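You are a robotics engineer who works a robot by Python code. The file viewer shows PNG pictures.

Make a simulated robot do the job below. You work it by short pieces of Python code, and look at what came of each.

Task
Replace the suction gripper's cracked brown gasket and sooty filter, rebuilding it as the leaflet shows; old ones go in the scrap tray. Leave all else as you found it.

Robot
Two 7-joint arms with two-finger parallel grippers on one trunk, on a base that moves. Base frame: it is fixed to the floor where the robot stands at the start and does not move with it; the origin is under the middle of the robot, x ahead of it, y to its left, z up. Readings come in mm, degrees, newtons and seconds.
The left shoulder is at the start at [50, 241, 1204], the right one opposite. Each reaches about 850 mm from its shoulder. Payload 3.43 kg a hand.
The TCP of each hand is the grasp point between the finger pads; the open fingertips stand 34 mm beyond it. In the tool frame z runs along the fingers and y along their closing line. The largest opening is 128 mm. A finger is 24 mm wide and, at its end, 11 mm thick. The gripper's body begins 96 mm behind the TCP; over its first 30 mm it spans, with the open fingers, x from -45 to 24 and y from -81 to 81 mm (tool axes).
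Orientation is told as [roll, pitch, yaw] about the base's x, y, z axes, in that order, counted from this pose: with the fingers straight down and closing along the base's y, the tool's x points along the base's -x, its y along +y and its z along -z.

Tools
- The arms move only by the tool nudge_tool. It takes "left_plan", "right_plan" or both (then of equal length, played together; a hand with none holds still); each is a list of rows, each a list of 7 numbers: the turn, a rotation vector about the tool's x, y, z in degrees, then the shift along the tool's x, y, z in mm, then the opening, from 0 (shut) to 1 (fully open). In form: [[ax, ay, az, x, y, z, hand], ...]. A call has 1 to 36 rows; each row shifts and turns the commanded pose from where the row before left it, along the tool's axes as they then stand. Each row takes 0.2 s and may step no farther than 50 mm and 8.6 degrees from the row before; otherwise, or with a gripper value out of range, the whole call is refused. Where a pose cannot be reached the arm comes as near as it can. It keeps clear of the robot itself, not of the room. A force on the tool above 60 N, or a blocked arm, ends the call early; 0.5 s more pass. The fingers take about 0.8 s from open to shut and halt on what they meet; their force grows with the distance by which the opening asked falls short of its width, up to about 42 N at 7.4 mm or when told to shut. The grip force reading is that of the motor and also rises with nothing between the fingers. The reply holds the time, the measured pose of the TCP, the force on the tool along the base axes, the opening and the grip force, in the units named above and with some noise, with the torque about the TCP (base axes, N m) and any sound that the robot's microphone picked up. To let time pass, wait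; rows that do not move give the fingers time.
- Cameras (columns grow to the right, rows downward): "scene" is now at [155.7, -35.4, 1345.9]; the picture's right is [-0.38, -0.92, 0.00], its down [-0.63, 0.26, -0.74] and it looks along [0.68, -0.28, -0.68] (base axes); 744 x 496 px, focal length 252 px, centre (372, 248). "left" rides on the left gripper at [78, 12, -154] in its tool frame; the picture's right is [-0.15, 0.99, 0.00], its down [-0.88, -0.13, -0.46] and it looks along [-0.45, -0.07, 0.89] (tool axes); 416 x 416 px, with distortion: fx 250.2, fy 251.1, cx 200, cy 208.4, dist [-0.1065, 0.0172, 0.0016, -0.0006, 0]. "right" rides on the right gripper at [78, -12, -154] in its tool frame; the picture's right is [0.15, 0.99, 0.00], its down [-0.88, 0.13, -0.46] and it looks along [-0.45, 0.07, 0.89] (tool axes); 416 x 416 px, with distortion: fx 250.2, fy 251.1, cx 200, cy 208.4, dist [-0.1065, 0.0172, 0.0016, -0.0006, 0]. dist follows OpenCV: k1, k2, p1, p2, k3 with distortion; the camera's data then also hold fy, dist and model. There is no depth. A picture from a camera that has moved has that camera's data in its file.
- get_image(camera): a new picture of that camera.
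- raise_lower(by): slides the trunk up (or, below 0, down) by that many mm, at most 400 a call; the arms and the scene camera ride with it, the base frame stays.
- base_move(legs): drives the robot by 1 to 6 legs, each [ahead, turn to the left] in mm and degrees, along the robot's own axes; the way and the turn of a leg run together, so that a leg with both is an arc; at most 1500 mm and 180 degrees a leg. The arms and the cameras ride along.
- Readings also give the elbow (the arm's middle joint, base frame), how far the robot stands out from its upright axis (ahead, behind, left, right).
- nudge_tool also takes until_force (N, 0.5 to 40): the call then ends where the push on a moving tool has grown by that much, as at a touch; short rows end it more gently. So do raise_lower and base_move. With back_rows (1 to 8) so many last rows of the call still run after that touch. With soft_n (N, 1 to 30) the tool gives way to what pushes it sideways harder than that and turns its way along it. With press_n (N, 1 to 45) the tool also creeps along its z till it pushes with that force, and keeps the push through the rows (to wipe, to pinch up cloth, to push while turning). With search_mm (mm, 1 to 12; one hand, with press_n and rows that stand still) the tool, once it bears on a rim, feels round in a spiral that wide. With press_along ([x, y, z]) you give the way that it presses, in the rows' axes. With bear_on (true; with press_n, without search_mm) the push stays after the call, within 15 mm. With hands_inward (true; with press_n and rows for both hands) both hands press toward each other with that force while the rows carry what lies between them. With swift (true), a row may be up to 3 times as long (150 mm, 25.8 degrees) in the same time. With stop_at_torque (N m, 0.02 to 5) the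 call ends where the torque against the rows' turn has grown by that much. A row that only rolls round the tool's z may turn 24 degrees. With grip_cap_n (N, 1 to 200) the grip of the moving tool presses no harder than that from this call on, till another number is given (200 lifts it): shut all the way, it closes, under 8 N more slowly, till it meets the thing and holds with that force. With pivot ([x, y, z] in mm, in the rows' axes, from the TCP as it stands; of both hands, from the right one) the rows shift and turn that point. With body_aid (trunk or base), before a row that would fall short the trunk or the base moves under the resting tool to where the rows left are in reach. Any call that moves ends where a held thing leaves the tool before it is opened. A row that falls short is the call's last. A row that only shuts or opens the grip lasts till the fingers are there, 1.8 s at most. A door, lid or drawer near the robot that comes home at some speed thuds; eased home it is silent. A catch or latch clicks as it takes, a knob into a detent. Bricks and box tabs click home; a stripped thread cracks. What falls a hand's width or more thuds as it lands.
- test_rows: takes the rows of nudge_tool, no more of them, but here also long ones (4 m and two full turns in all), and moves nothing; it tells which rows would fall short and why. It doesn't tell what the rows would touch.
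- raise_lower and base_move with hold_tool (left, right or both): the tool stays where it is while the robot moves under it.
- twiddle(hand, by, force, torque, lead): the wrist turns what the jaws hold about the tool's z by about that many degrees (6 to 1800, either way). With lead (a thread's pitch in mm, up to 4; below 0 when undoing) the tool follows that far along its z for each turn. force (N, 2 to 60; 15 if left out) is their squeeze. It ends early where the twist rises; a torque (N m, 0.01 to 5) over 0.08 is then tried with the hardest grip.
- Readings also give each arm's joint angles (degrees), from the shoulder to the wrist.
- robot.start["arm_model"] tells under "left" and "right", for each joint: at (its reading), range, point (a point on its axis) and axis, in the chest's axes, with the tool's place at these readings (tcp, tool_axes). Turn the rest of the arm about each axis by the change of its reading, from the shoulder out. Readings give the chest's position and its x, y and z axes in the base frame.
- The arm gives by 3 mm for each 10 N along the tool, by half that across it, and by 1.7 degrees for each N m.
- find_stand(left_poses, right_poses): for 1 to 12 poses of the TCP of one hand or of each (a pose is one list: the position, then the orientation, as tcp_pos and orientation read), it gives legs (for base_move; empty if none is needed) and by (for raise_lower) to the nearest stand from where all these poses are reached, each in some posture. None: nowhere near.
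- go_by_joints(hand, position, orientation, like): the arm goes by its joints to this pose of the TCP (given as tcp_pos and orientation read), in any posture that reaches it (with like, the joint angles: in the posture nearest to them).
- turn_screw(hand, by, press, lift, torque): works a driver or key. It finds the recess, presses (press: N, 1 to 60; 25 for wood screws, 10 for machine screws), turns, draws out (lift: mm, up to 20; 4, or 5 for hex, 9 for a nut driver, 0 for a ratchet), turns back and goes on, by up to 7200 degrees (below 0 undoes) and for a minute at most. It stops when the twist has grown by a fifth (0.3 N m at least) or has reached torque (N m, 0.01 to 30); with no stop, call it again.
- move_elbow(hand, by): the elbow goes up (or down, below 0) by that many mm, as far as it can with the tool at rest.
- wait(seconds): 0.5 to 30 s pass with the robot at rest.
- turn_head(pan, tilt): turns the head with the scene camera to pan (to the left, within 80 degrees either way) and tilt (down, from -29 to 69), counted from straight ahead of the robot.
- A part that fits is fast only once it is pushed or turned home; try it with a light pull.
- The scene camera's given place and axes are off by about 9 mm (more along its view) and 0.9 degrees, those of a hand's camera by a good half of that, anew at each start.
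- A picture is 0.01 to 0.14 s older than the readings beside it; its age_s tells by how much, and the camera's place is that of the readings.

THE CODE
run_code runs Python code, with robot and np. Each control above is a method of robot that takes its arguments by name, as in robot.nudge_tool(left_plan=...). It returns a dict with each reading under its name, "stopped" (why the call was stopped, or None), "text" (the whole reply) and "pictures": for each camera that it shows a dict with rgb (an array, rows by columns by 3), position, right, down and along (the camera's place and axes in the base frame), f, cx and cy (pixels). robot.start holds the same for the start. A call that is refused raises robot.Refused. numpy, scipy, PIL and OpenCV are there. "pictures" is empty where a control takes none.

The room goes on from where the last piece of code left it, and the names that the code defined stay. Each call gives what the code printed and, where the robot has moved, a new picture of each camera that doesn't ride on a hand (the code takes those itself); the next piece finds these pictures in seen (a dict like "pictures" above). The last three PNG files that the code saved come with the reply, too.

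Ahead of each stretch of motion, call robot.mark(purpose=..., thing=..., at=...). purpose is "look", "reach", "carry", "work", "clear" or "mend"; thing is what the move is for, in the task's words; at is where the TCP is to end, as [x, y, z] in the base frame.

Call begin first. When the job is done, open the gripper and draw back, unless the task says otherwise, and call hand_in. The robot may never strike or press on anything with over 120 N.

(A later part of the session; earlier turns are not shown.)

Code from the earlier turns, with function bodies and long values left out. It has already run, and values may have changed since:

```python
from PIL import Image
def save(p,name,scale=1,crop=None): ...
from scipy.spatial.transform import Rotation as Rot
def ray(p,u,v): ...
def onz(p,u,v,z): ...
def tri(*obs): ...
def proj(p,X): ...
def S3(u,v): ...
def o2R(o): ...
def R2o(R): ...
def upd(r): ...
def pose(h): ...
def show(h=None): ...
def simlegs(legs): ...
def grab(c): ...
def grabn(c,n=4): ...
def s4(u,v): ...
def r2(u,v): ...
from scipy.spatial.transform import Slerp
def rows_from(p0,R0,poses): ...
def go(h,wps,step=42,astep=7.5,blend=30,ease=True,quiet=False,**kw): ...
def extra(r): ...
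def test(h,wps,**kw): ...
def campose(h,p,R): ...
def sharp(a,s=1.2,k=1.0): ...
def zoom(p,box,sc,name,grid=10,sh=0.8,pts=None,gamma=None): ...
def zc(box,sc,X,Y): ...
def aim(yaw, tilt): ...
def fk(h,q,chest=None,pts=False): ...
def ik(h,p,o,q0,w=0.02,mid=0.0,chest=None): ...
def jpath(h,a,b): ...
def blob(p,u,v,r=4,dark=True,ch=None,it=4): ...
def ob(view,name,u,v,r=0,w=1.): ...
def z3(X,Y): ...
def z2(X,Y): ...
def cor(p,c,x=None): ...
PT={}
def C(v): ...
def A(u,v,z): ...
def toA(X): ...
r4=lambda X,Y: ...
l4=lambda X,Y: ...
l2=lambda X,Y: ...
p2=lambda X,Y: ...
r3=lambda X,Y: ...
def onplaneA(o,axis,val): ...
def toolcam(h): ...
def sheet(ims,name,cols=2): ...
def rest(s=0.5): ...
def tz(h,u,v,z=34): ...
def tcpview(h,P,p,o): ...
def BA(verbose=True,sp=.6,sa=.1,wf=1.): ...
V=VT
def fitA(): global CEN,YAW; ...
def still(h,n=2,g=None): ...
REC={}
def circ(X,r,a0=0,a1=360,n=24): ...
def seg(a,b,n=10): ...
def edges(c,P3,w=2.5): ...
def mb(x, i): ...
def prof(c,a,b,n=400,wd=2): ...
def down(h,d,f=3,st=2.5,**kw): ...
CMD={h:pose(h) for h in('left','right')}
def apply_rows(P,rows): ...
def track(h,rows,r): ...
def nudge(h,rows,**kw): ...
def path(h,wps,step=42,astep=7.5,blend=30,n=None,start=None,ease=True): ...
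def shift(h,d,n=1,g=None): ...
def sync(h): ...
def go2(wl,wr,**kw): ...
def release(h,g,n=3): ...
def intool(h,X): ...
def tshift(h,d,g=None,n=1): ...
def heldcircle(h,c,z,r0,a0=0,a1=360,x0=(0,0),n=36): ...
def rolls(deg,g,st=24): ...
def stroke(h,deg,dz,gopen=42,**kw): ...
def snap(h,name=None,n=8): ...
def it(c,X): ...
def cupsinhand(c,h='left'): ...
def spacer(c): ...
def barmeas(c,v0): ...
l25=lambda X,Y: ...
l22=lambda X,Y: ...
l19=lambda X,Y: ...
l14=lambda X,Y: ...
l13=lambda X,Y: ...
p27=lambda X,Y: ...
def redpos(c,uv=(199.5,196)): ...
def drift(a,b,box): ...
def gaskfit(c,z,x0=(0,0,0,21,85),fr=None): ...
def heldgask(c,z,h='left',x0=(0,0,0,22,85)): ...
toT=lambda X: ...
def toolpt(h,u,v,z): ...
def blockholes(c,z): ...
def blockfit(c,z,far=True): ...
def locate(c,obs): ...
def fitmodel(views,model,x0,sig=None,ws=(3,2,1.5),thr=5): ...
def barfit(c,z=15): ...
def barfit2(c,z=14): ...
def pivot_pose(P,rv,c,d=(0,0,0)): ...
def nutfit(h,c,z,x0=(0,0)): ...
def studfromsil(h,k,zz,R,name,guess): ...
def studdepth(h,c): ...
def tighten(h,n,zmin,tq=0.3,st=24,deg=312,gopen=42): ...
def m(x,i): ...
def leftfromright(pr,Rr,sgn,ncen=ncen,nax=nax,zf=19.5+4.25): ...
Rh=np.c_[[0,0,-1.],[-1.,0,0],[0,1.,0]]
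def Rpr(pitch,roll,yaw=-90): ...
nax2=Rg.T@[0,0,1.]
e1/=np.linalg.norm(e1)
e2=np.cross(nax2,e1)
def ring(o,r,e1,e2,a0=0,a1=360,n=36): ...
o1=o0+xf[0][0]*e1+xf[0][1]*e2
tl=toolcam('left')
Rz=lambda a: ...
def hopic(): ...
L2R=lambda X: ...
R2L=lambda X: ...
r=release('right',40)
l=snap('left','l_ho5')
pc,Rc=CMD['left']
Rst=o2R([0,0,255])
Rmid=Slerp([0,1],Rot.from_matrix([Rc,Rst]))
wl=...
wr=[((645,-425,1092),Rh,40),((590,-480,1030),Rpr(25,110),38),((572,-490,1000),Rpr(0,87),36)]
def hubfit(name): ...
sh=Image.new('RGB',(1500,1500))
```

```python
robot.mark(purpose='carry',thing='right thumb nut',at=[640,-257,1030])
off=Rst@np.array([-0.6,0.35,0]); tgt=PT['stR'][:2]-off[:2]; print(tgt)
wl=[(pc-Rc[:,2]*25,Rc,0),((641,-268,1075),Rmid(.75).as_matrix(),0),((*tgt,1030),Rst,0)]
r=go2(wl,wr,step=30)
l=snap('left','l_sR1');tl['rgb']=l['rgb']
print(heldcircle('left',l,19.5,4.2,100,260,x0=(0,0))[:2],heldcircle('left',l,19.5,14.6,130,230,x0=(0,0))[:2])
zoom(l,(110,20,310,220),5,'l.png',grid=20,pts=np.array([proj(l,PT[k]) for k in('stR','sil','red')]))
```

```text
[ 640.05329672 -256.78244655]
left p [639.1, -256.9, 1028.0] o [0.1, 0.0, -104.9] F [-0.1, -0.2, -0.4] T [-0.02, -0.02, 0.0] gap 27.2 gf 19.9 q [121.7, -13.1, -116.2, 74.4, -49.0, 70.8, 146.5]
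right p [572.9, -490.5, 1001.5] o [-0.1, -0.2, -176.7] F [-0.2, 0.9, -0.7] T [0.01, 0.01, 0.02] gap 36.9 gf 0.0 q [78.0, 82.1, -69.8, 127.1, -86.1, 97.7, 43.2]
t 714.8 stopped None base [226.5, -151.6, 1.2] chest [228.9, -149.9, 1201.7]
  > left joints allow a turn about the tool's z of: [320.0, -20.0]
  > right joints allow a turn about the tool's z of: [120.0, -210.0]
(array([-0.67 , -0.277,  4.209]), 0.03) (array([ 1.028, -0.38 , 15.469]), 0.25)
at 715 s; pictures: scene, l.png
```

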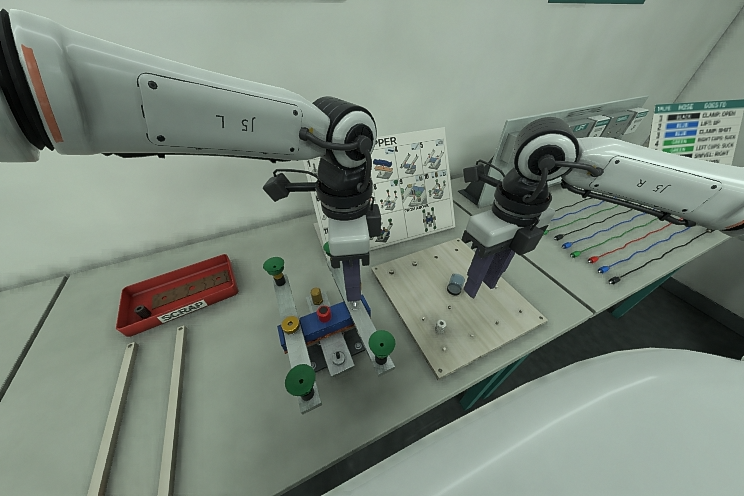

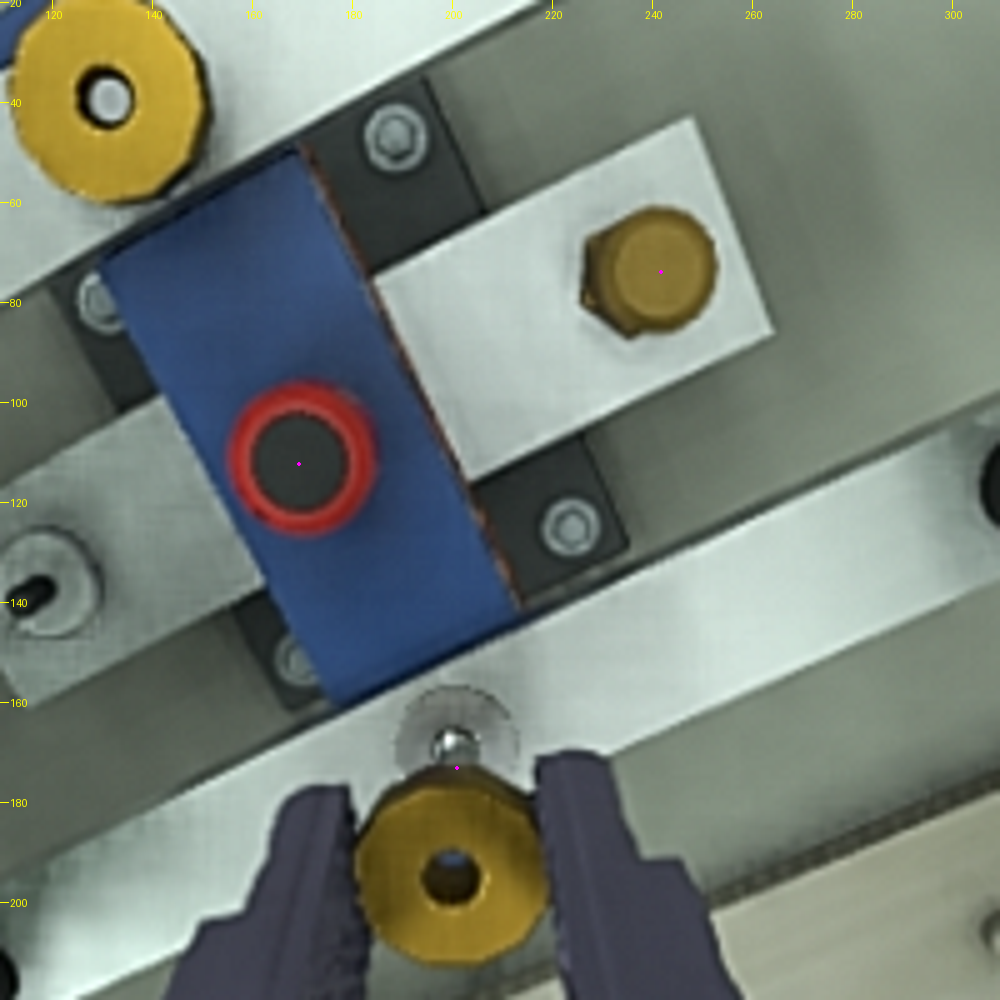

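```python
pL,RL=pose('left');zt=pL[2];print(pL.round(2),CMD['left'][0].round(2))
w=heldcircle('left',l,zt-948.5,11.5,-80,80,x0=(0,0));print('washer',w[:2])
sb=heldcircle('left',l,zt-947,4.3,-90,90,x0=(0,0));print('stud foot/washer hole',sb[:2])
d=RL.T@(PT['red']-PT['stR']);pl_=heldcircle('left',l,zt-964.5,7.5,0,360,x0=d[:2]);print('plug',pl_[:2],'-> stud',(pl_[0][:2]-d[:2]).round(2))
print('sil',studfromsil('left',l,zt,RL,'stR',(0,0)))
print('kin',(RL.T@(PT['stR']-pL)).round(2))
print('hole',heldcircle('left',l,19.5,4.2,100,260,x0=(0,0))[:2],'rim',heldcircle('left',l,19.5,14.4,110,250,x0=(-0.6,0))[:2])
zoom(l,(172,150,228,218),14,'l.png',grid=10,pts=np.array([proj(tl,p) for p in list(circ([*w[0][:2],zt-948.5],w[0][2],-90,90,12))+list(circ([*sb[0][:2],zt-947],sb[0][2],-90,90,8))+list(circ([-0.65,0,19.5],4.3,0,360,13))+list(circ([-0.65,0,19.5],14.4,0,360,25))]))
```

```text
[ 639.1 -256.9 1028. ] [ 640.05 -256.78 1030.  ]
washer (array([ 0.468,  0.589, 11.56 ]), 0.15)
stud foot/washer hole (array([-1.82 ,  0.684,  4.003]), 0.21)
plug (array([ 56.328, -16.878,   7.922]), 0.09) -> stud [-0.21  0.95]
sil (array([-0.39, -0.03]), np.float64(10.191))
kin [-0.24  1.12 66.77]
hole (array([-0.67 , -0.277,  4.209]), 0.03) rim (array([ 0.289, -0.327, 14.784]), 0.21)
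at 715 s; pictures: l.png
```

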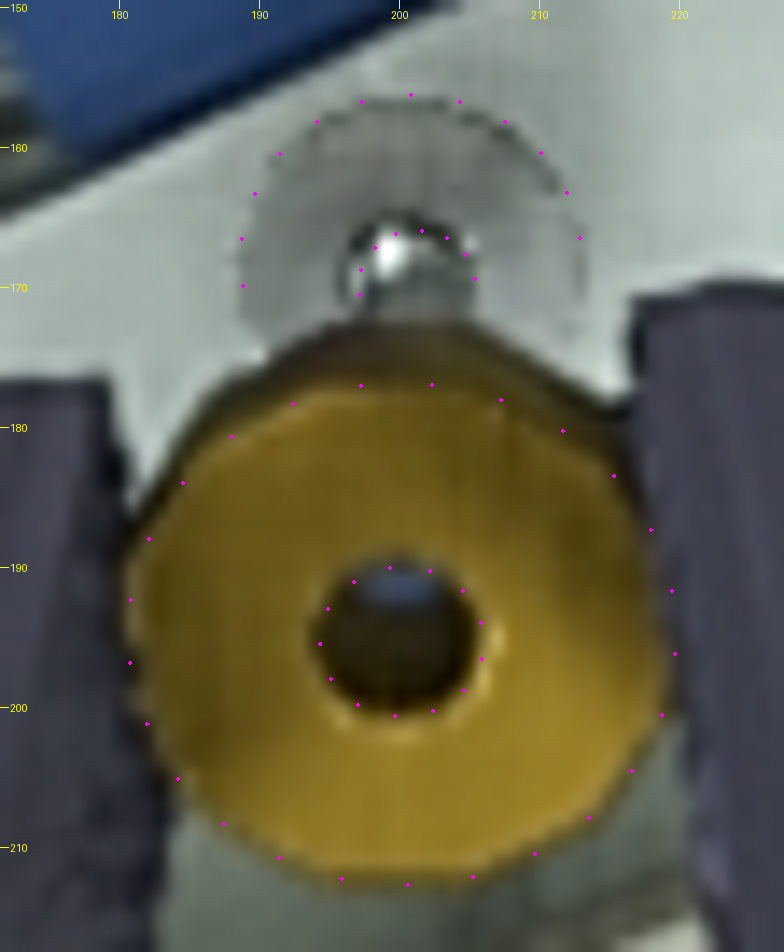

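```python
def studnow(name):
    l=snap('left',name);pL,RL=pose('left');zt=pL[2]
    d=RL.T@(PT['red']-PT['stR']);p_=heldcircle('left',l,zt-964.5,7.8,0,360,x0=d[:2])
    a=p_[0][:2]-d[:2]-[-0.1,0.35];b=studfromsil('left',l,zt,RL,'stR',(0,0))[0]-[-0.3,-0.6]
    print('stud by plug',a.round(2),p_[0][2],'by sil',b.round(2),'kin',(RL.T@(PT['stR']-pL))[:2].round(2),'hole',heldcircle('left',l,19.5,4.2,100,260,x0=(0,0))[0]);return l,(a+b)/2
robot.mark(purpose='carry',thing='right thumb nut',at=[640,-257,998])
r=go('left',[((639.9,-256.75,998.5),Rst,0)],step=12)
l,e=studnow('l_sR2');zoom(l,(110,20,310,220),5,'l.png',grid=20)
```

```text
left p [640.8, -256.2, 997.3] o [0.1, 0.0, -105.0] F [0.1, 0.9, -0.4] T [0.03, 0.01, 0.0] gap 27.2 gf 20.4 q [119.0, -13.7, -118.5, 75.4, -50.7, 67.4, 147.2]
t 715.9 stopped None base [226.5, -151.6, 1.2] chest [229.0, -150.1, 1201.7]
  > left joints allow a turn about the tool's z of: [320.0, -20.0]
stud by plug [-1.45 -0.  ] 7.932 by sil [-1.96  1.75] kin [-1.36 -0.28] hole [-0.683 -0.281  4.207]
at 716 s; pictures: scene, l.png
```

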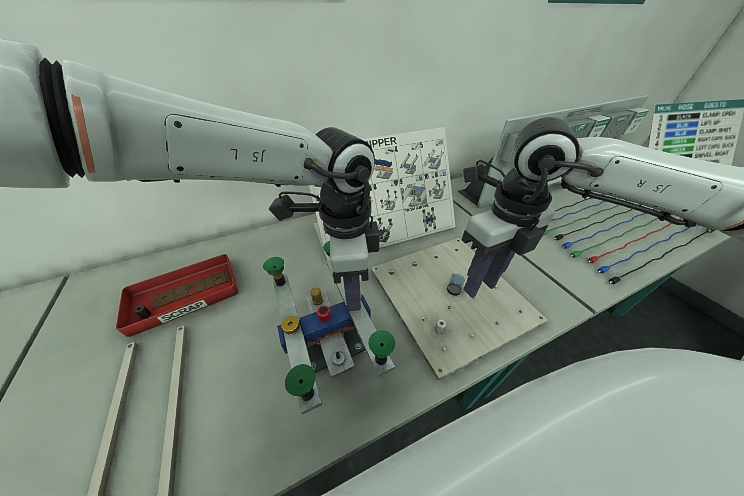

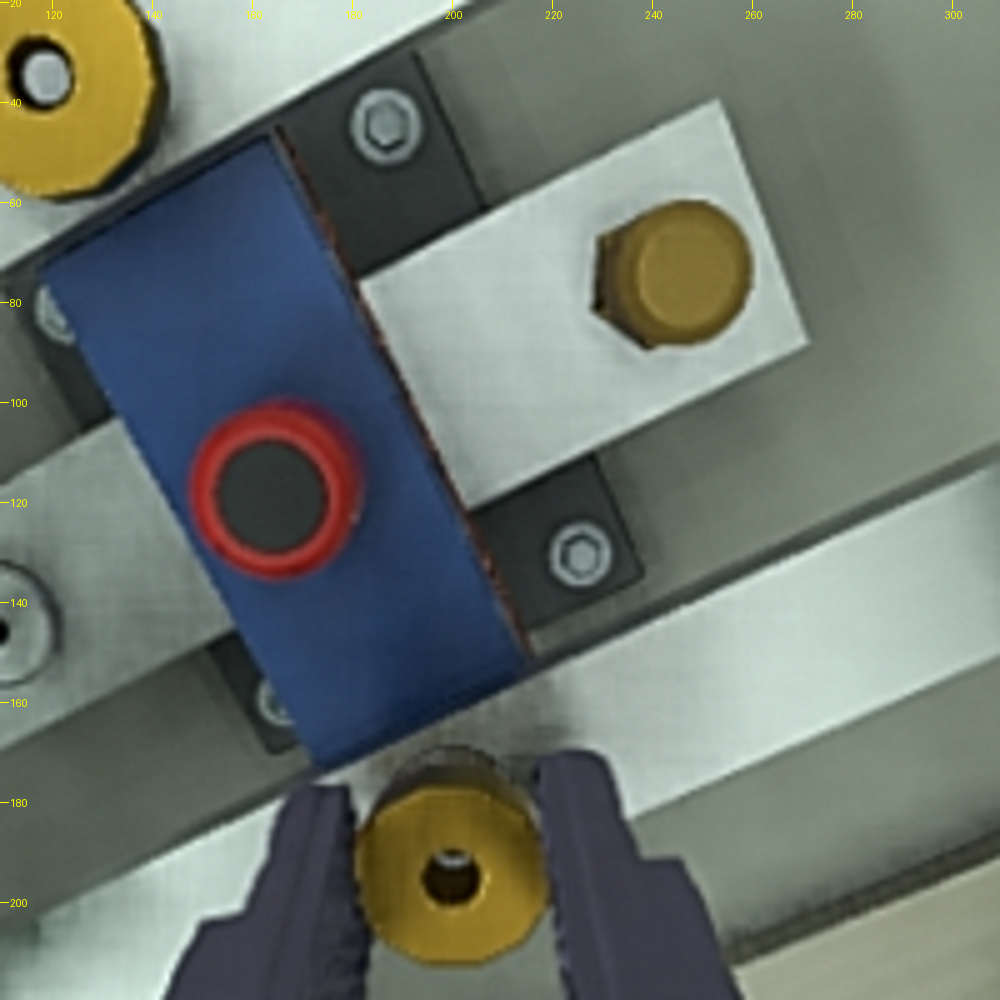

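```python
r=nudge('left',tshift('left',[-0.8,-0.15,1.2]));show('left')
l,e=studnow('l_sR3')
```

```text
left p [640.6, -257.4, 997.5] o [0.1, 0.0, -104.9] F [-0.1, -1.1, -0.9] T [-0.05, 0.03, -0.02] gap 27.2 gf 20.2 q [118.9, -13.9, -118.5, 75.3, -50.8, 67.2, 147.3]
t 716.4 stopped None base [226.5, -151.6, 1.2] chest [229.0, -150.1, 1201.7]
stud by plug [-0.44 -0.36] 7.967 by sil [-1.14  1.67] kin [-0.14 -0.4 ] hole [-0.702 -0.288  4.2  ]
at 716 s; pictures: scene
```

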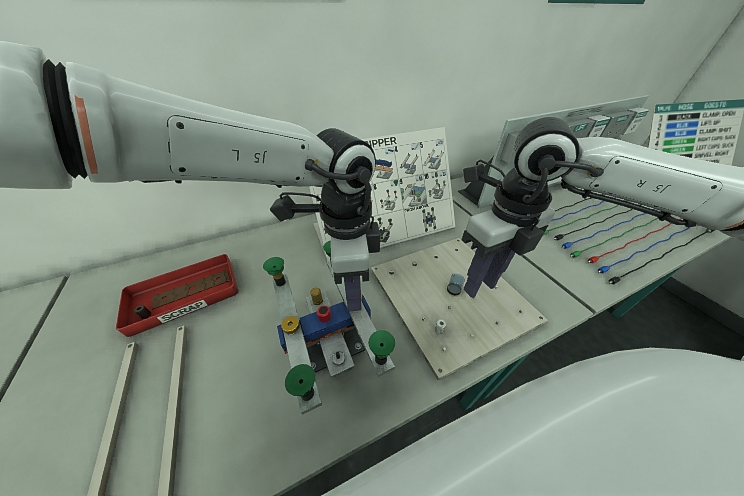

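```python
robot.mark(purpose='carry',thing='right thumb nut',at=[640,-257,989])
r=down('left',11,f=3,st=1.4)
l,e=studnow('l_sR4');zoom(l,(160,150,240,230),10,'l.png',grid=10);print(studdepth('left',l))
```

```text
left p [640.5, -258.0, 989.3] o [0.1, 0.0, -105.0] F [0.3, 0.2, 0.3] T [0.04, -0.06, 0.01] gap 27.2 gf 20.6 q [118.3, -14.3, -119.1, 75.5, -51.2, 66.4, 147.6]
t 718.4 stopped stopped in row 7 (left hand): the force on the tool changed by as much as was asked; the commanded pose now lies on the row's line, as far along as the tool got base [226.5, -151.6, 1.2] chest [228.9, -150.0, 1201.6]
stud by plug [-0.29 -0.08] 7.956 by sil [-1.2   1.95] kin [ 0.46 -0.45] hole [-0.578 -0.297  4.193]
2.39
at 718 s; pictures: scene, l.png
```

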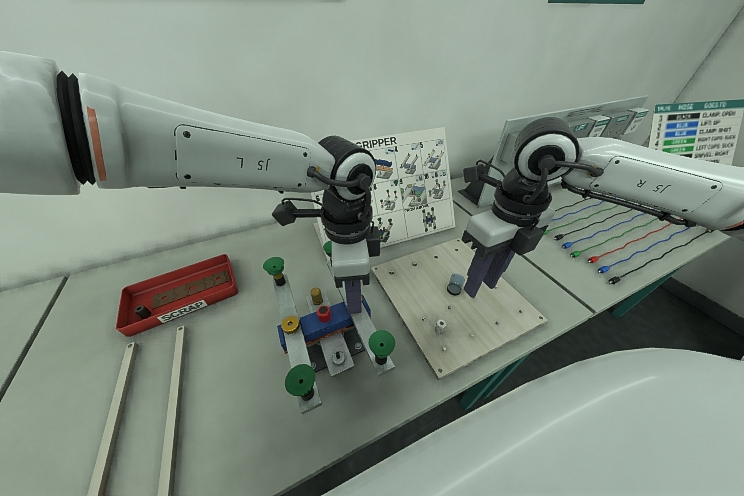

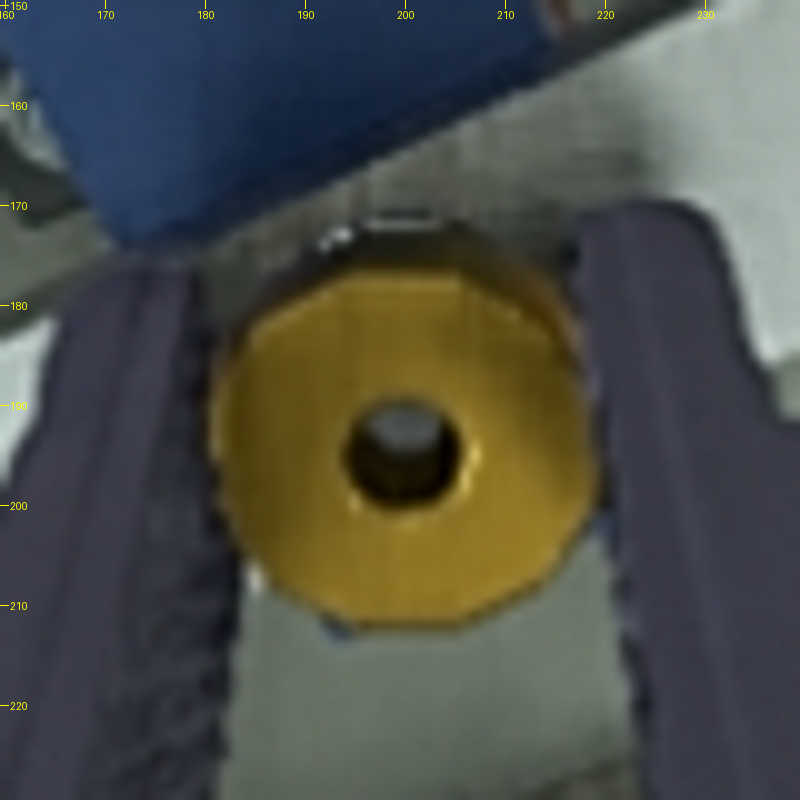

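```python
robot.mark(purpose='work',thing='right thumb nut',at=[640,-257,987])
pc,Rc=CMD['left'];o=np.array([-0.4,0,0]);print(pc)
poses=[(pc+[0,0,-1.5],Rc,0)]
for k in range(1,14):
    R=Rc@Rz(24*k);poses.append((pc+Rc@o-R@o+[0,0,-1.5-1.25*24*k/360],R,0))
r=nudge('left',rows_from(pc,Rc,poses),stop_at_torque=0.3);show('left');extra(r)
l=snap('left','l_sR5');zoom(l,(160,150,240,230),10,'l.png',grid=10);print(studdepth('left',l),CMD['left'][0])
```

```text
[ 639.54805589 -257.4839178   989.3       ]
left p [640.4, -256.4, 988.8] o [-0.1, -0.1, -56.7] F [0.3, 2.7, 4.0] T [0.03, 0.08, 0.0] gap 27.2 gf 20.0 q [97.8, -8.2, -94.9, 75.2, -80.9, 86.2, -155.4]
t 721.5 stopped None base [226.5, -151.5, 1.2] chest [228.7, -149.8, 1200.1]
  > left joints allow a turn about the tool's z of: [10.0, -330.0]
2.17 [ 639.22667266 -257.53481991  986.71666667]
at 722 s; pictures: scene, l.png
```

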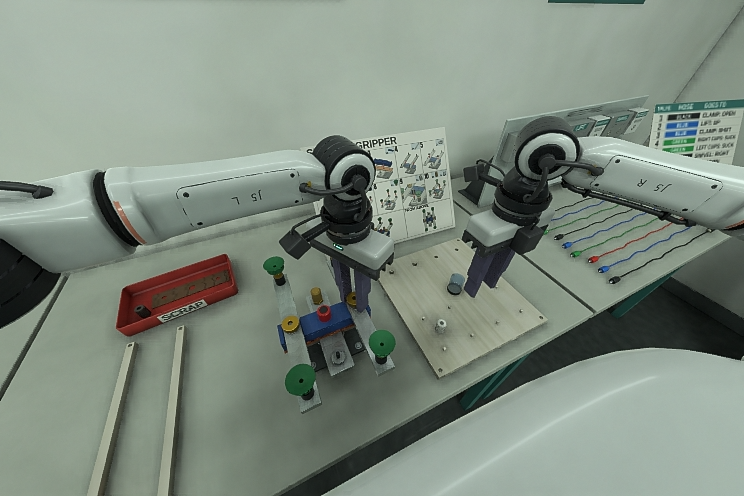

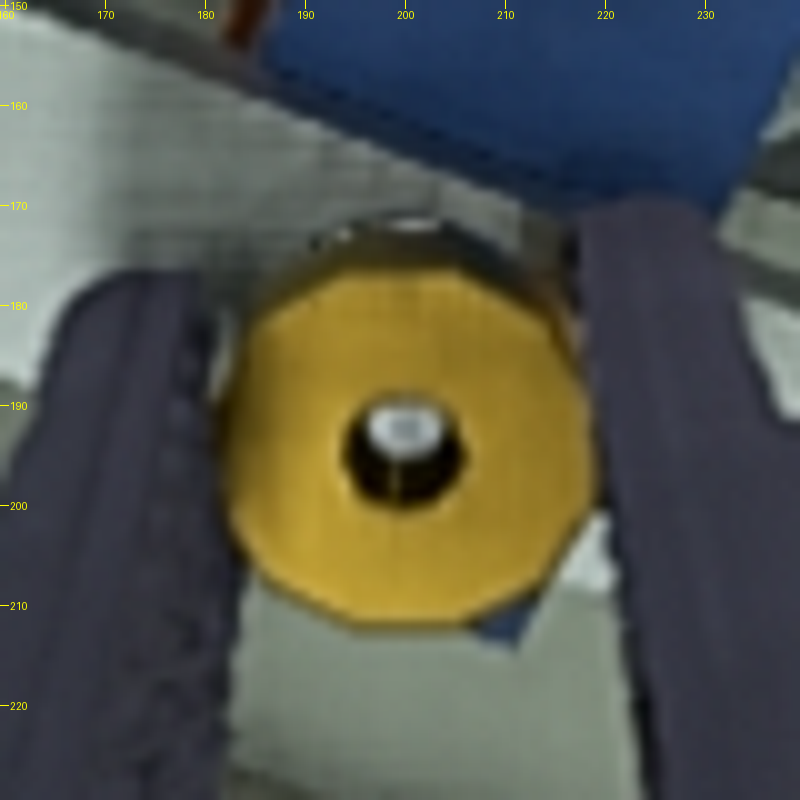

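```python
def tighten2(h,n,zmin,tq=0.3,st=24,deg=312,gopen=42,d=(0,0,0),dzs=0.8,pitch=0):
    for i in range(n):
        dz=-min(dzs,max(0,CMD[h][0][2]-zmin)); g=gopen/128.
        pc,Rc=CMD[h];dd=np.array(d,float)*(i==0)+[0,0,dz];k=int(np.ceil(deg/24))
        poses=[(pc,Rc,g)]+[(pc+dd*j/k,Rc@Rz(-deg*j/k),g) for j in range(1,k+1)]+[(pc+dd,Rc@Rz(-deg),0)]
        nudge(h,rows_from(pc,Rc,poses))
        k=int(np.ceil(deg/st));fz=min(pitch*deg/360,max(0,CMD[h][0][2]-zmin))
        r=nudge(h,[[0,0,deg/k,0,0,fz/k,0]]*k,stop_at_torque=tq);show(h)
        c=snap(h,n=4)
        if h=='left': print('  stud offset px',studdepth(h,c))
        if r['stopped']: extra(r);break
    return r,c
r,l=tighten2('left',3,983,d=(0.8,0,0.6),dzs=0.3,pitch=1.25)
zoom(l,(160,150,240,230),10,'l.png',grid=10);print(CMD['left'][0])
```

```text
left p [639.3, -257.3, 984.2] o [-0.2, 0.0, -56.7] F [-0.7, 0.7, 1.0] T [0.02, -0.02, 0.0] gap 27.2 gf 20.5 q [97.1, -8.1, -94.2, 75.1, -81.7, 86.8, -155.4]
t 730.4 stopped None base [226.5, -151.6, 1.2] chest [228.7, -149.9, 1199.3]
  stud offset px 1.96
left p [640.7, -257.6, 983.7] o [0.0, 0.1, -56.6] F [-0.2, -0.1, -1.0] T [0.02, 0.02, 0.01] gap 27.4 gf 20.1 q [96.6, -8.4, -94.2, 74.9, -82.4, 86.9, -155.2]
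t 739.3 stopped None base [226.5, -151.6, 1.2] chest [228.0, -151.8, 1200.9]
  stud offset px 1.7
left p [640.2, -257.1, 981.9] o [-0.1, 0.0, -56.7] F [-1.0, -1.8, -0.8] T [-0.01, -0.02, 0.0] gap 27.1 gf 20.0 q [96.4, -8.2, -94.5, 75.1, -82.3, 86.4, -155.3]
t 748.0 stopped None base [226.5, -151.6, 1.2] chest [228.8, -151.1, 1201.7]
  stud offset px 1.5
[ 640.02667266 -257.53481991  983.16666667]
at 748 s; pictures: scene, l.png
```

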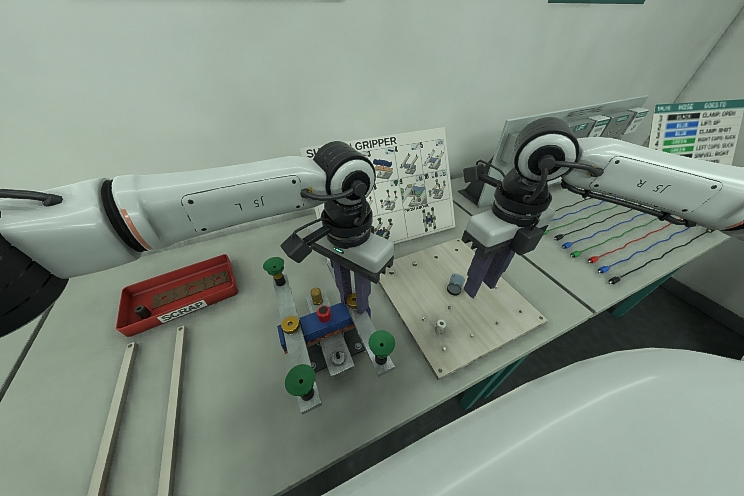

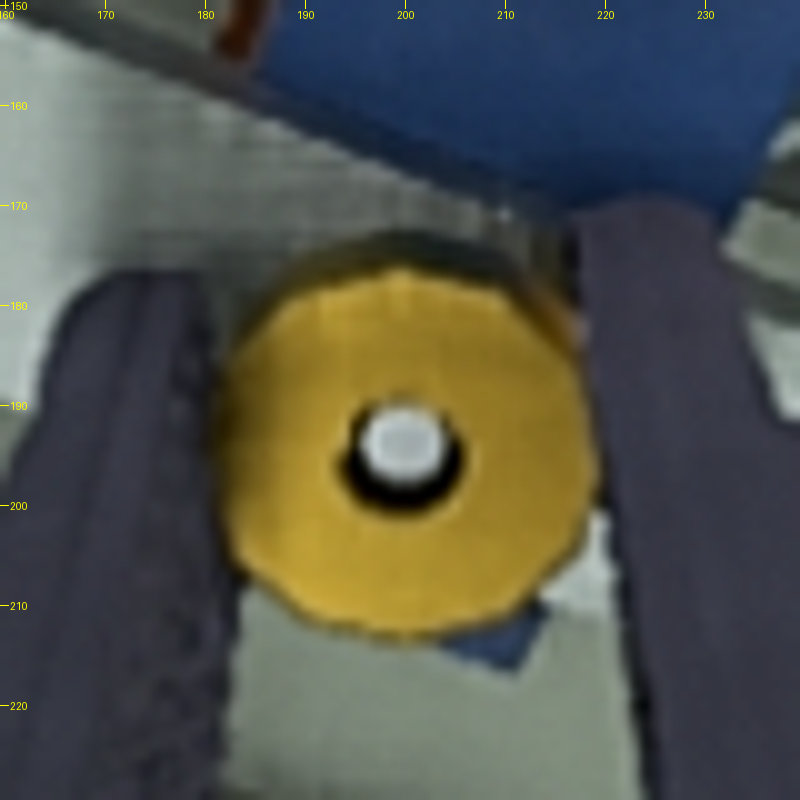

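```python
print('left nut tight:',studdepth('left',C('l_ctx')))
r,l=tighten2('left',1,983,st=14,dzs=0.2,pitch=0)
zoom(l,(160,150,240,230),10,'l.png',grid=10);print(CMD['left'][0])
```

```text
left nut tight: 0.97
left p [640.1, -257.0, 981.8] o [-0.1, 0.0, 52.9] F [-0.8, 0.0, 0.8] T [-0.01, 0.04, -0.16] gap 27.4 gf 20.2 q [100.6, -8.7, -99.1, 75.2, -77.0, 82.5, -46.4]
t 757.1 stopped stopped in row 16 (left hand): the torque grew by the amount asked; the commanded pose is now the measured one base [226.5, -151.6, 1.2] chest [229.1, -149.6, 1198.8]
  stud offset px 0.99
  > left joints allow a turn about the tool's z of: [120.0, -220.0]
  > stopped in row 16 (left hand): the torque grew by the amount asked; the commanded pose is now the measured one
[ 640.02667266 -257.53481991  983.        ]
at 757 s; pictures: scene, l.png
```

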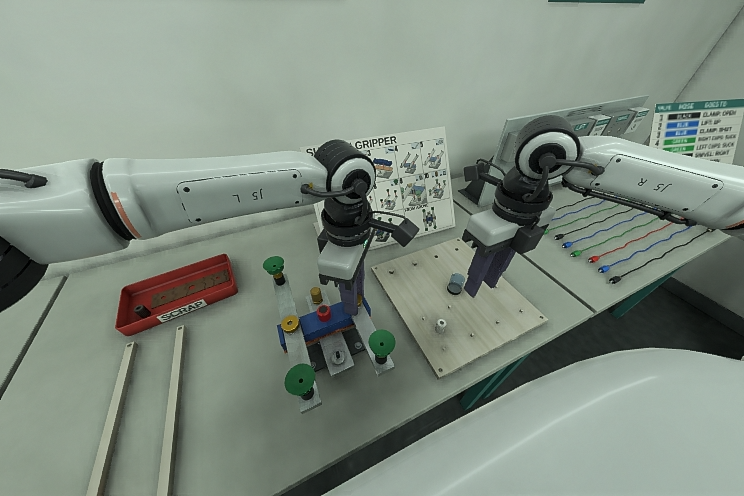

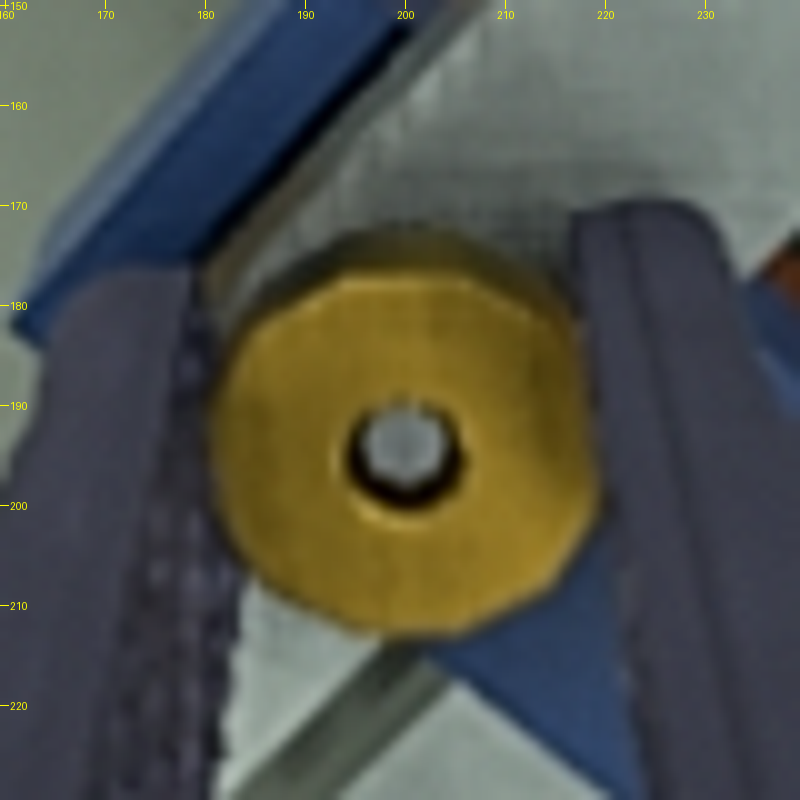

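```python
sync('left')
r=nudge('left',still('left',1,0)+[[0,0,2,0,0,0,0]]*10,grip_cap_n=40,stop_at_torque=0.5);show('left');extra(r);sync('left')
l=snap('left','l_nutR_tight');print(studdepth('left',l))
c=snap('right','r_wait');zoom(c,(0,0,416,416),2,'r.png',grid=50,pts=np.array([proj(c,PT['filt'])]))
print({k:(v if not isinstance(v,dict) else '..') for k,v in REC.items()});print(list(V.keys()))
```

```text
left p [640.1, -257.0, 981.8] o [0.0, 0.0, 49.9] F [0.1, -0.4, -0.5] T [0.01, -0.11, -0.12] gap 27.1 gf 40.7 q [100.5, -8.6, -98.9, 75.2, -77.2, 82.7, -49.4]
t 758.5 stopped stopped in row 4 (left hand): the torque grew by the amount asked; the commanded pose is now the measured one base [226.5, -151.6, 1.2] chest [229.1, -149.7, 1198.7]
  > left joints allow a turn about the tool's z of: [120.0, -230.0]
  > stopped in row 4 (left hand): the torque grew by the amount asked; the commanded pose is now the measured one
1.0
{'bowl': (array([ 570.6, -200. ,  954.8]), array([[-0.67172059, -0.74079444, -0.00387883],
       [-0.7408046 ,  0.67171138,  0.0035171 ],
       [ 0.        ,  0.00523596, -0.99998629]])), 'bowl45': (array([ 571.3, -200.5,  956.2]), array([[-0.67042253, -0.7419788 , -0.00104523],
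       [-0.74197132,  0.67042108, -0.00376009],
       [ 0.00349065, -0.00174532, -0.99999238]])), 'bowl_off': (array([ 568.9, -200.3,  964.9]), array([[-0.53285599, -0.84620501,  0.00125744],
       [-0.84616095,  0.53281174, -0.0111043 ],
       [ 0.00872654, -0.00698099, -0.99993755]])), 'bowl_park': (array([ 644.6, -511. ,  913. ]), array([[-0.99871327, -0.05059294, -0.00348618],
       [-0.05059263,  0.99871936, -0.0001766 ],
       [ 0.00349065,  0.        , -0.99999391]])), 'nutR_on': (array([ 641. , -257.5,  986. ]), array([[-0.04710645,  0.99888835,  0.00174339],
       [ 0.99888987,  0.04710638,  0.00008222],
       [ 0.        ,  0.00174533, -0.99999848]])), 'nutR_off': (array([ 639.6, -258.8,  997.8]), array([[ 0.40512616,  0.91425396, -0.00353548],
       [ 0.91421914, -0.40514159, -0.00797827],
       [-0.00872654,  0.        , -0.99996192]])), 'washR': (array([ 640.3, -258.8,  981.1]), array([[-0.05407873,  0.99853531,  0.00164839],
       [ 0.99853515,  0.05407569,  0.00183716],
       [ 0.00174533,  0.00174533, -0.99999695]])), 'nutL_on': (array([ 635.4, -140.7,  982.5]), array([[-0.54317362,  0.83961332,  0.00344821],
       [ 0.83961859,  0.54315933,  0.00430943],
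       [ 0.00174533,  0.00523596, -0.99998477]])), 'nutL_off': (array([ 634.2, -138.8,  992.6]), array([[ 0.2571324 ,  0.96637608,  0.00044878],
       [ 0.96637461, -0.25713279,  0.00168664],
       [ 0.00174533,  0.        , -0.99999848]])), 'nutL_cmd': (array([ 634.87120081, -138.95345246,  993.2       ]), array([[ 0.25881905,  0.96592583, -0.        ],
       [ 0.96592583, -0.25881905,  0.        ],
       [-0.        ,  0.        , -1.        ]])), 'nutL_park': (array([555.9,  -5.7, 886.5]), array([[ 0.2571324 ,  0.96637382,  0.00213542],
       [ 0.96637461, -0.25713535,  0.00123786],
       [ 0.00174533,  0.00174533, -0.99999695]])), 'nutL_park_cmd': (array([555. ,  -5. , 886.5]), array([[ 0.25881905,  0.96592583, -0.        ],
       [ 0.96592583, -0.25881905,  0.        ],
       [-0.        , -0.        , -1.        ]])), 'oldf': (array([ 570.7, -200.8,  954.7]), array([[ 0.99888835,  0.04711225,  0.00157895],
       [ 0.04710638, -0.9988835 ,  0.00356899],
       [ 0.00174533, -0.00349065, -0.99999238]])), 'barL': (array([ 599.9046315 , -139.14936622,  962.        ]), array([[ 0.99884341,  0.04808156, -0.        ],
       [ 0.04808156, -0.99884341,  0.        ],
       [ 0.        ,  0.        , -1.        ]])), 'barL_park': (array([733. , 153. , 888.9]), array([[ 0.04782104, -0.99885592, -0.        ],
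       [-0.99885592, -0.04782104,  0.        ],
       [ 0.        , -0.        , -1.        ]])), 'barR': (array([ 605.20594263, -258.7135651 ,  962.        ]), array([[ 0.99885592,  0.04782104, -0.        ],
       [ 0.04782104, -0.99885592,  0.        ],
       [ 0.        ,  0.        , -1.        ]])), 'barR_park': (array([663. , 149.6, 890.1]), array([[ 0.04782104, -0.99885592, -0.        ],
       [-0.99885592, -0.04782104,  0.        ],
       [ 0.        , -0.        , -1.        ]])), 'man': (array([ 637.71052631, -197.38900199,  957.9       ]), array([[ 0.04782104, -0.99885592,  0.        ],
       [-0.99885592, -0.04782104,  0.        ],
       [-0.        , -0.        , -1.        ]])), 'man_park': (array([590. , 129.3, 929.2]), array([[ 0.04786192, -0.99885396, -0.        ],
       [-0.99885396, -0.04786192,  0.        ],
       [ 0.        , -0.        , -1.        ]])), 'oldg': (array([ 637.75607896, -197.75322656,  941.5       ]), array([[ 0.04786192, -0.99885396, -0.        ],
       [-0.99885396, -0.04786192,  0.        ],
       [ 0.        , -0.        , -1.        ]])), 'newg': (array([ 637.36610976, -197.97214212,  941.7       ]), array([[ 0.04786192, -0.99885396,  0.        ],
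       [-0.99885396, -0.04786192,  0.        ],
       [-0.        , -0.        , -1.        ]]))}
['P0', 'L0', 'R0', 'P2', 'L2', 'R1', 'R3', 'R4', 'L4', 'R6', 'R7', 'R8', 'R9', 'R10', 'R11', 'R12', 'L13', 'L14', 'L15', 'L16', 'L17', 'P18', 'L19', 'L20', 'L21', 'L22', 'L23', 'L24', 'L25', 'L26', 'P27', 'L28', 'L29', 'L30', 'L31', 'L32', 'L33', 'L34', 'L35', 'L36', 'L37', 'L38', 'L39', 'L40', 'L41', 'L42', 'L43', 'L44', 'L45', 's_ctx', 'l_ctx', 'r_ctx', 'r_pre', 'r_at', 'r_grip', 'r_out', 'r_ho', 'l_ho', 'r_ho2', 'l_ho2', 'r_ho3', 'l_ho3', 'r_ho4', 'l_ho4', 'r_ho5', 'l_ho5', 'l_sR1', 'l_sR2', 'l_sR3', 'l_sR4', 'l_sR5', 'l_nutR_tight', 'r_wait']
at 758 s; pictures: scene, r.png
```

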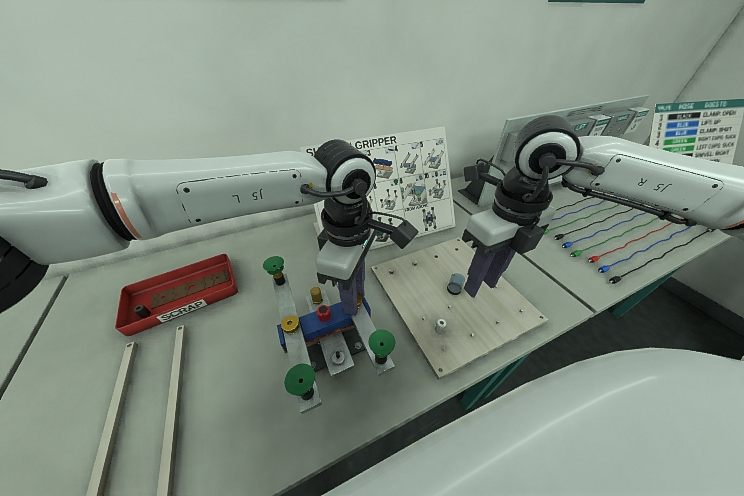

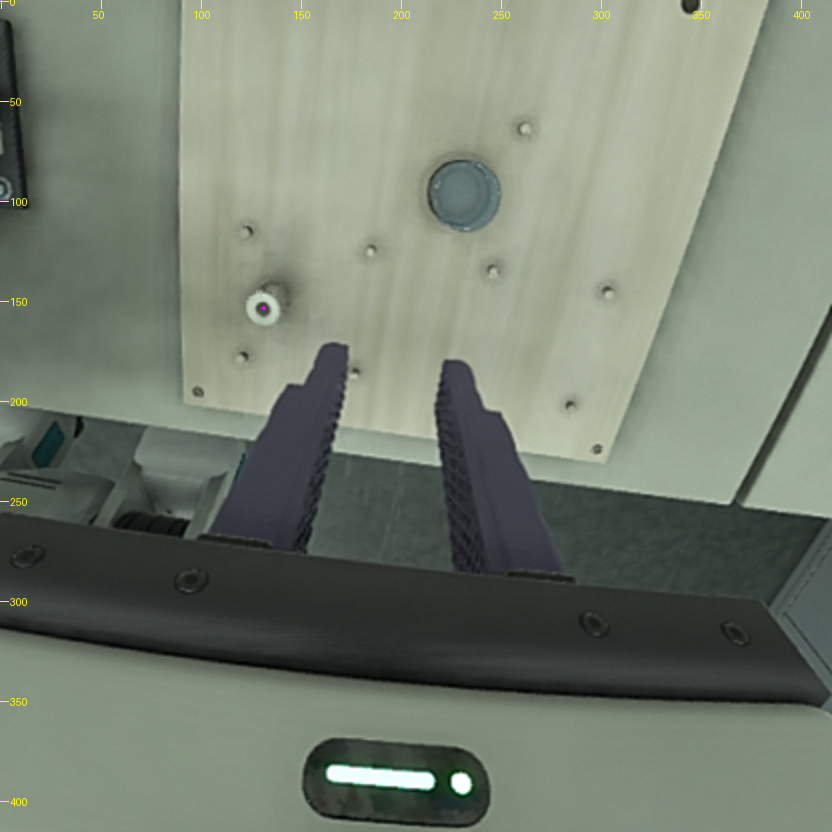

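```python
xf=fitmodel([c,C('r_ctx')],lambda x,i:[circ([x[0],x[1],x[2]],x[3],0,360,24)],[*PT['filt'],4.3],sig=[3,3,2,1]);print(xf[:2])
for uv in[(123,115),(185,125),(121,178),(177,185)]: print(onz(c,*uv,866).round(0))
sh=Image.new('RGB',(1400,700));sh.paste(zoom(c,(110,125,160,175),14,None),(0,0));sh.paste(zoom(C('r_ctx'),(140,58,190,108),14,None),(700,0));sh.save('r.png')
test('left',[((640,-257,1055),None,42),((600,30,1090),[0,0,0],42)])
```

```text
(array([ 568.207, -418.994,  895.434,    3.83 ]), 0.1)
[ 602. -399.  866.]
[ 604. -469.  866.]
[ 526. -403.  866.]
[ 531. -472.  866.]
10 rows: every row is in reach
at 758 s; pictures: scene, r.png
```

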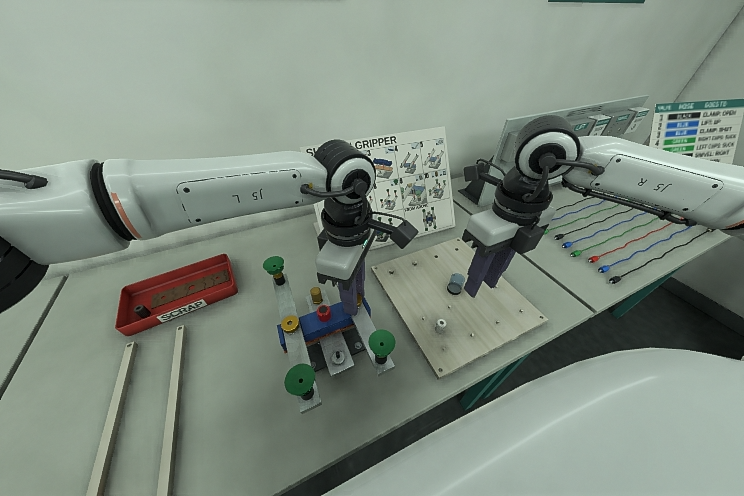

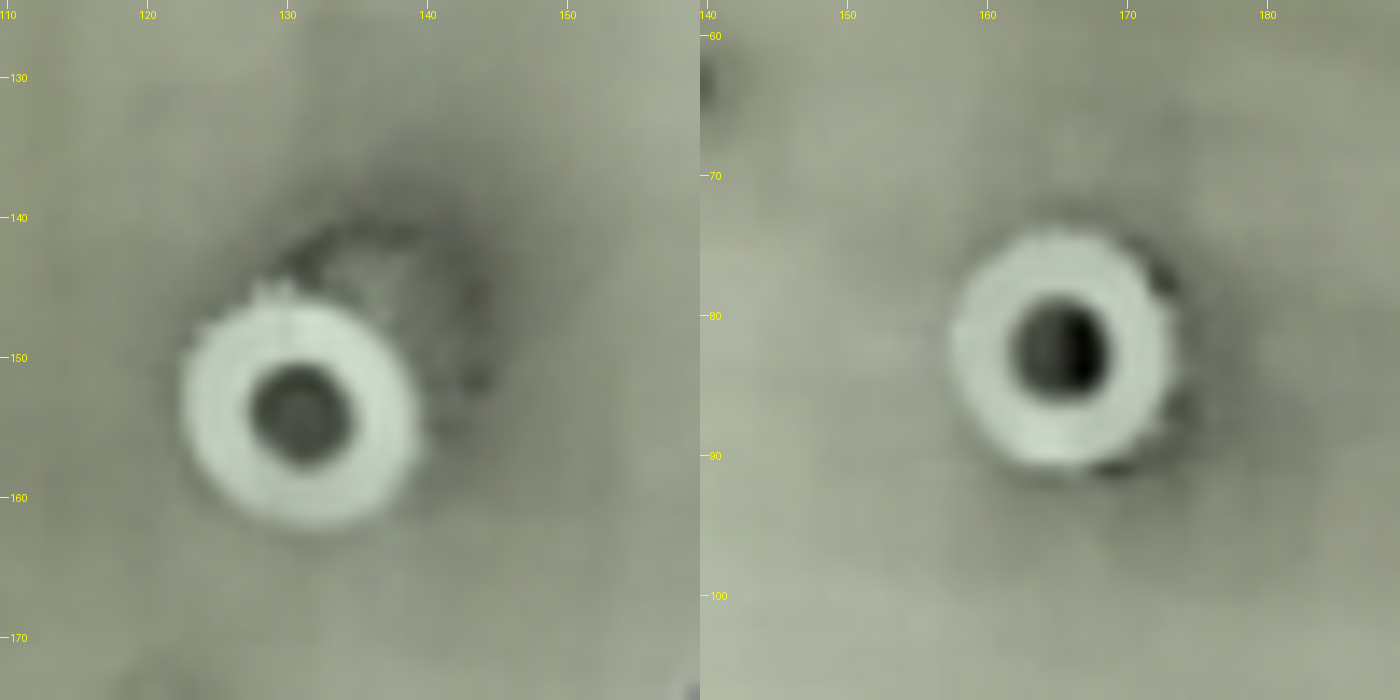

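```python
robot.mark(purpose='clear',thing='right thumb nut',at=[640,-257,1055])
r=release('left',42)
robot.mark(purpose='reach',thing='new filter',at=[568,-419,938])
Rf=o2R([0,0,-177])
r=go2([((640,-257,1058),None,42),((600,30,1090),[0,0,0],42)],[((569,-440,975),Rf,36),((568,-418.8,938),Rf,36)],step=38)
c=snap('right','r_f1')
xf=fitmodel([c,C('r_ctx'),C('r_wait')],lambda x,i:[circ([x[0],x[1],x[2]],x[3],0,360,24)],[568,-419,893,4],sig=[3,3,3,1]);print(xf[:2])
zoom(c,(140,120,260,240),8,'r.png',grid=10,pts=np.array([proj(c,p) for p in circ(xf[0][:3],xf[0][3],0,360,12)]+[proj(c,p) for p in circ([*xf[0][:2],863.3],9.5,0,360,24)]))
```

```text
left p [597.2, 29.0, 1089.6] o [-0.3, -0.2, 0.3] F [-0.2, -0.6, -0.9] T [-0.03, -0.01, -0.02] gap 41.9 gf 0.1 q [106.5, 45.4, -84.4, 116.7, -71.6, 99.6, -107.8]
right p [568.4, -419.0, 938.8] o [-0.1, -0.1, -176.7] F [-0.3, 0.4, 0.5] T [0.01, -0.03, -0.01] gap 36.9 gf 0.0 q [71.1, 70.8, -74.5, 131.7, -96.0, 92.2, 58.1]
t 761.7 stopped None base [226.5, -151.6, 1.2] chest [227.9, -149.9, 1199.3]
  > left joints allow a turn about the tool's z of: [60.0, -300.0]
  > right joints allow a turn about the tool's z of: [110.0, -230.0]
(array([ 567.65 , -418.386,  892.209,    3.983]), 0.34)
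at 762 s; pictures: scene, r.png
```

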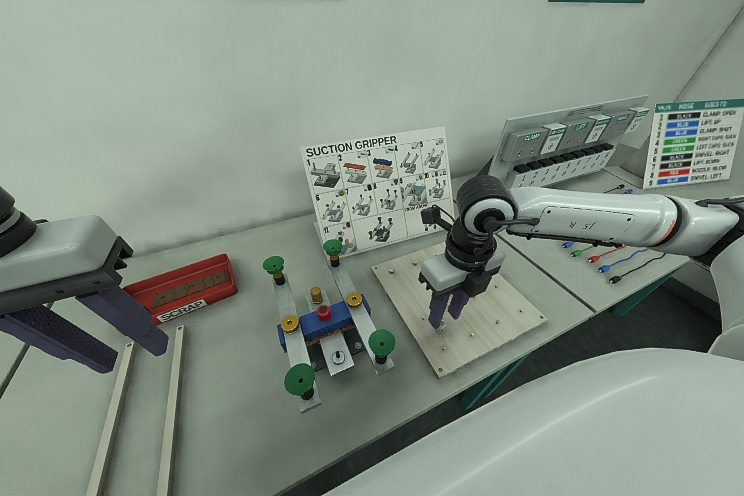

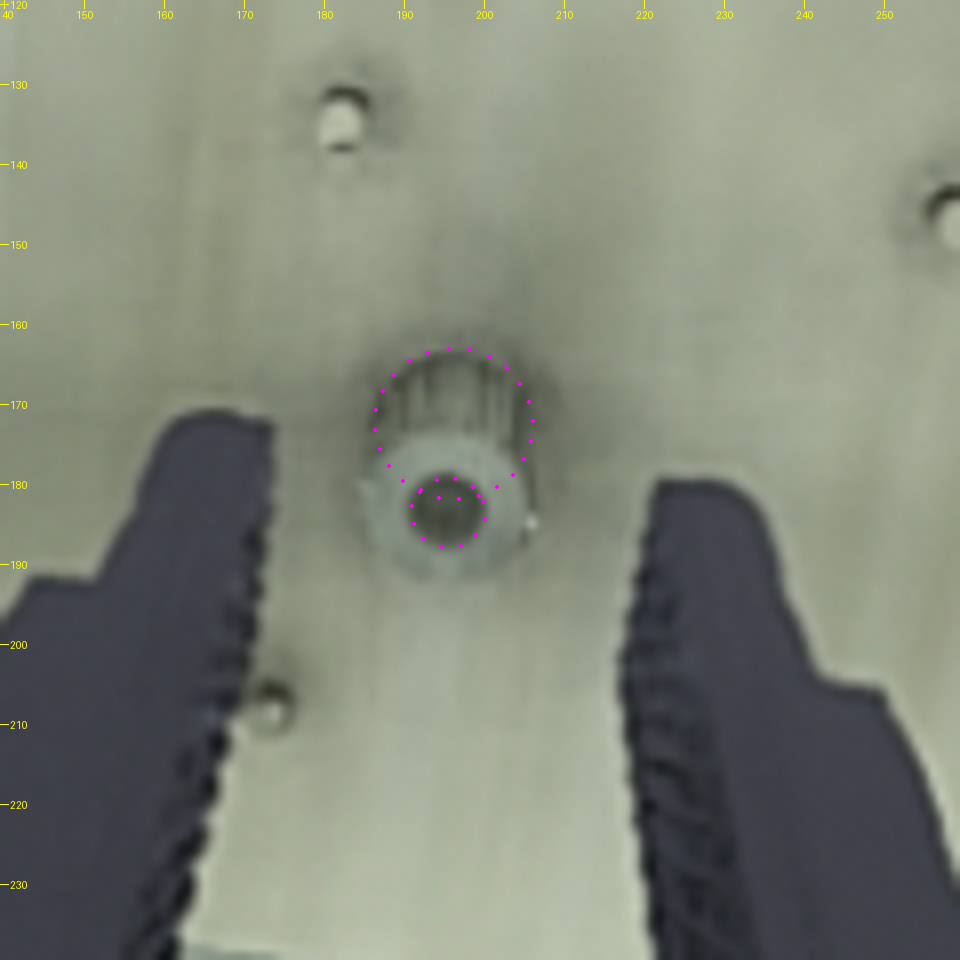

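```python
robot.mark(purpose='reach',thing='new filter',at=[567.6,-418.4,905.5])
r=go('right',[((567.5,-418.4,905.3),Rf,32)],step=15)
c=snap('right','r_f2');zt=pose('right')[0][2]
print(heldcircle('right',c,zt-891.6,4.1,0,360)[:2])
zoom(c,(150,150,250,250),9,'r.png',grid=10)
```

```text
right p [568.2, -419.3, 905.5] o [-0.1, -0.2, -176.7] F [0.7, 0.4, 0.3] T [0.01, 0.02, 0.03] gap 32.3 gf 0.1 q [66.9, 70.4, -77.0, 130.8, -101.3, 88.3, 57.9]
t 763.1 stopped None base [226.5, -151.6, 1.2] chest [228.0, -149.8, 1199.3]
  > right joints allow a turn about the tool's z of: [110.0, -230.0]
(array([ 0.043, -0.424,  4.096]), 0.1)
at 763 s; pictures: scene, r.png
```

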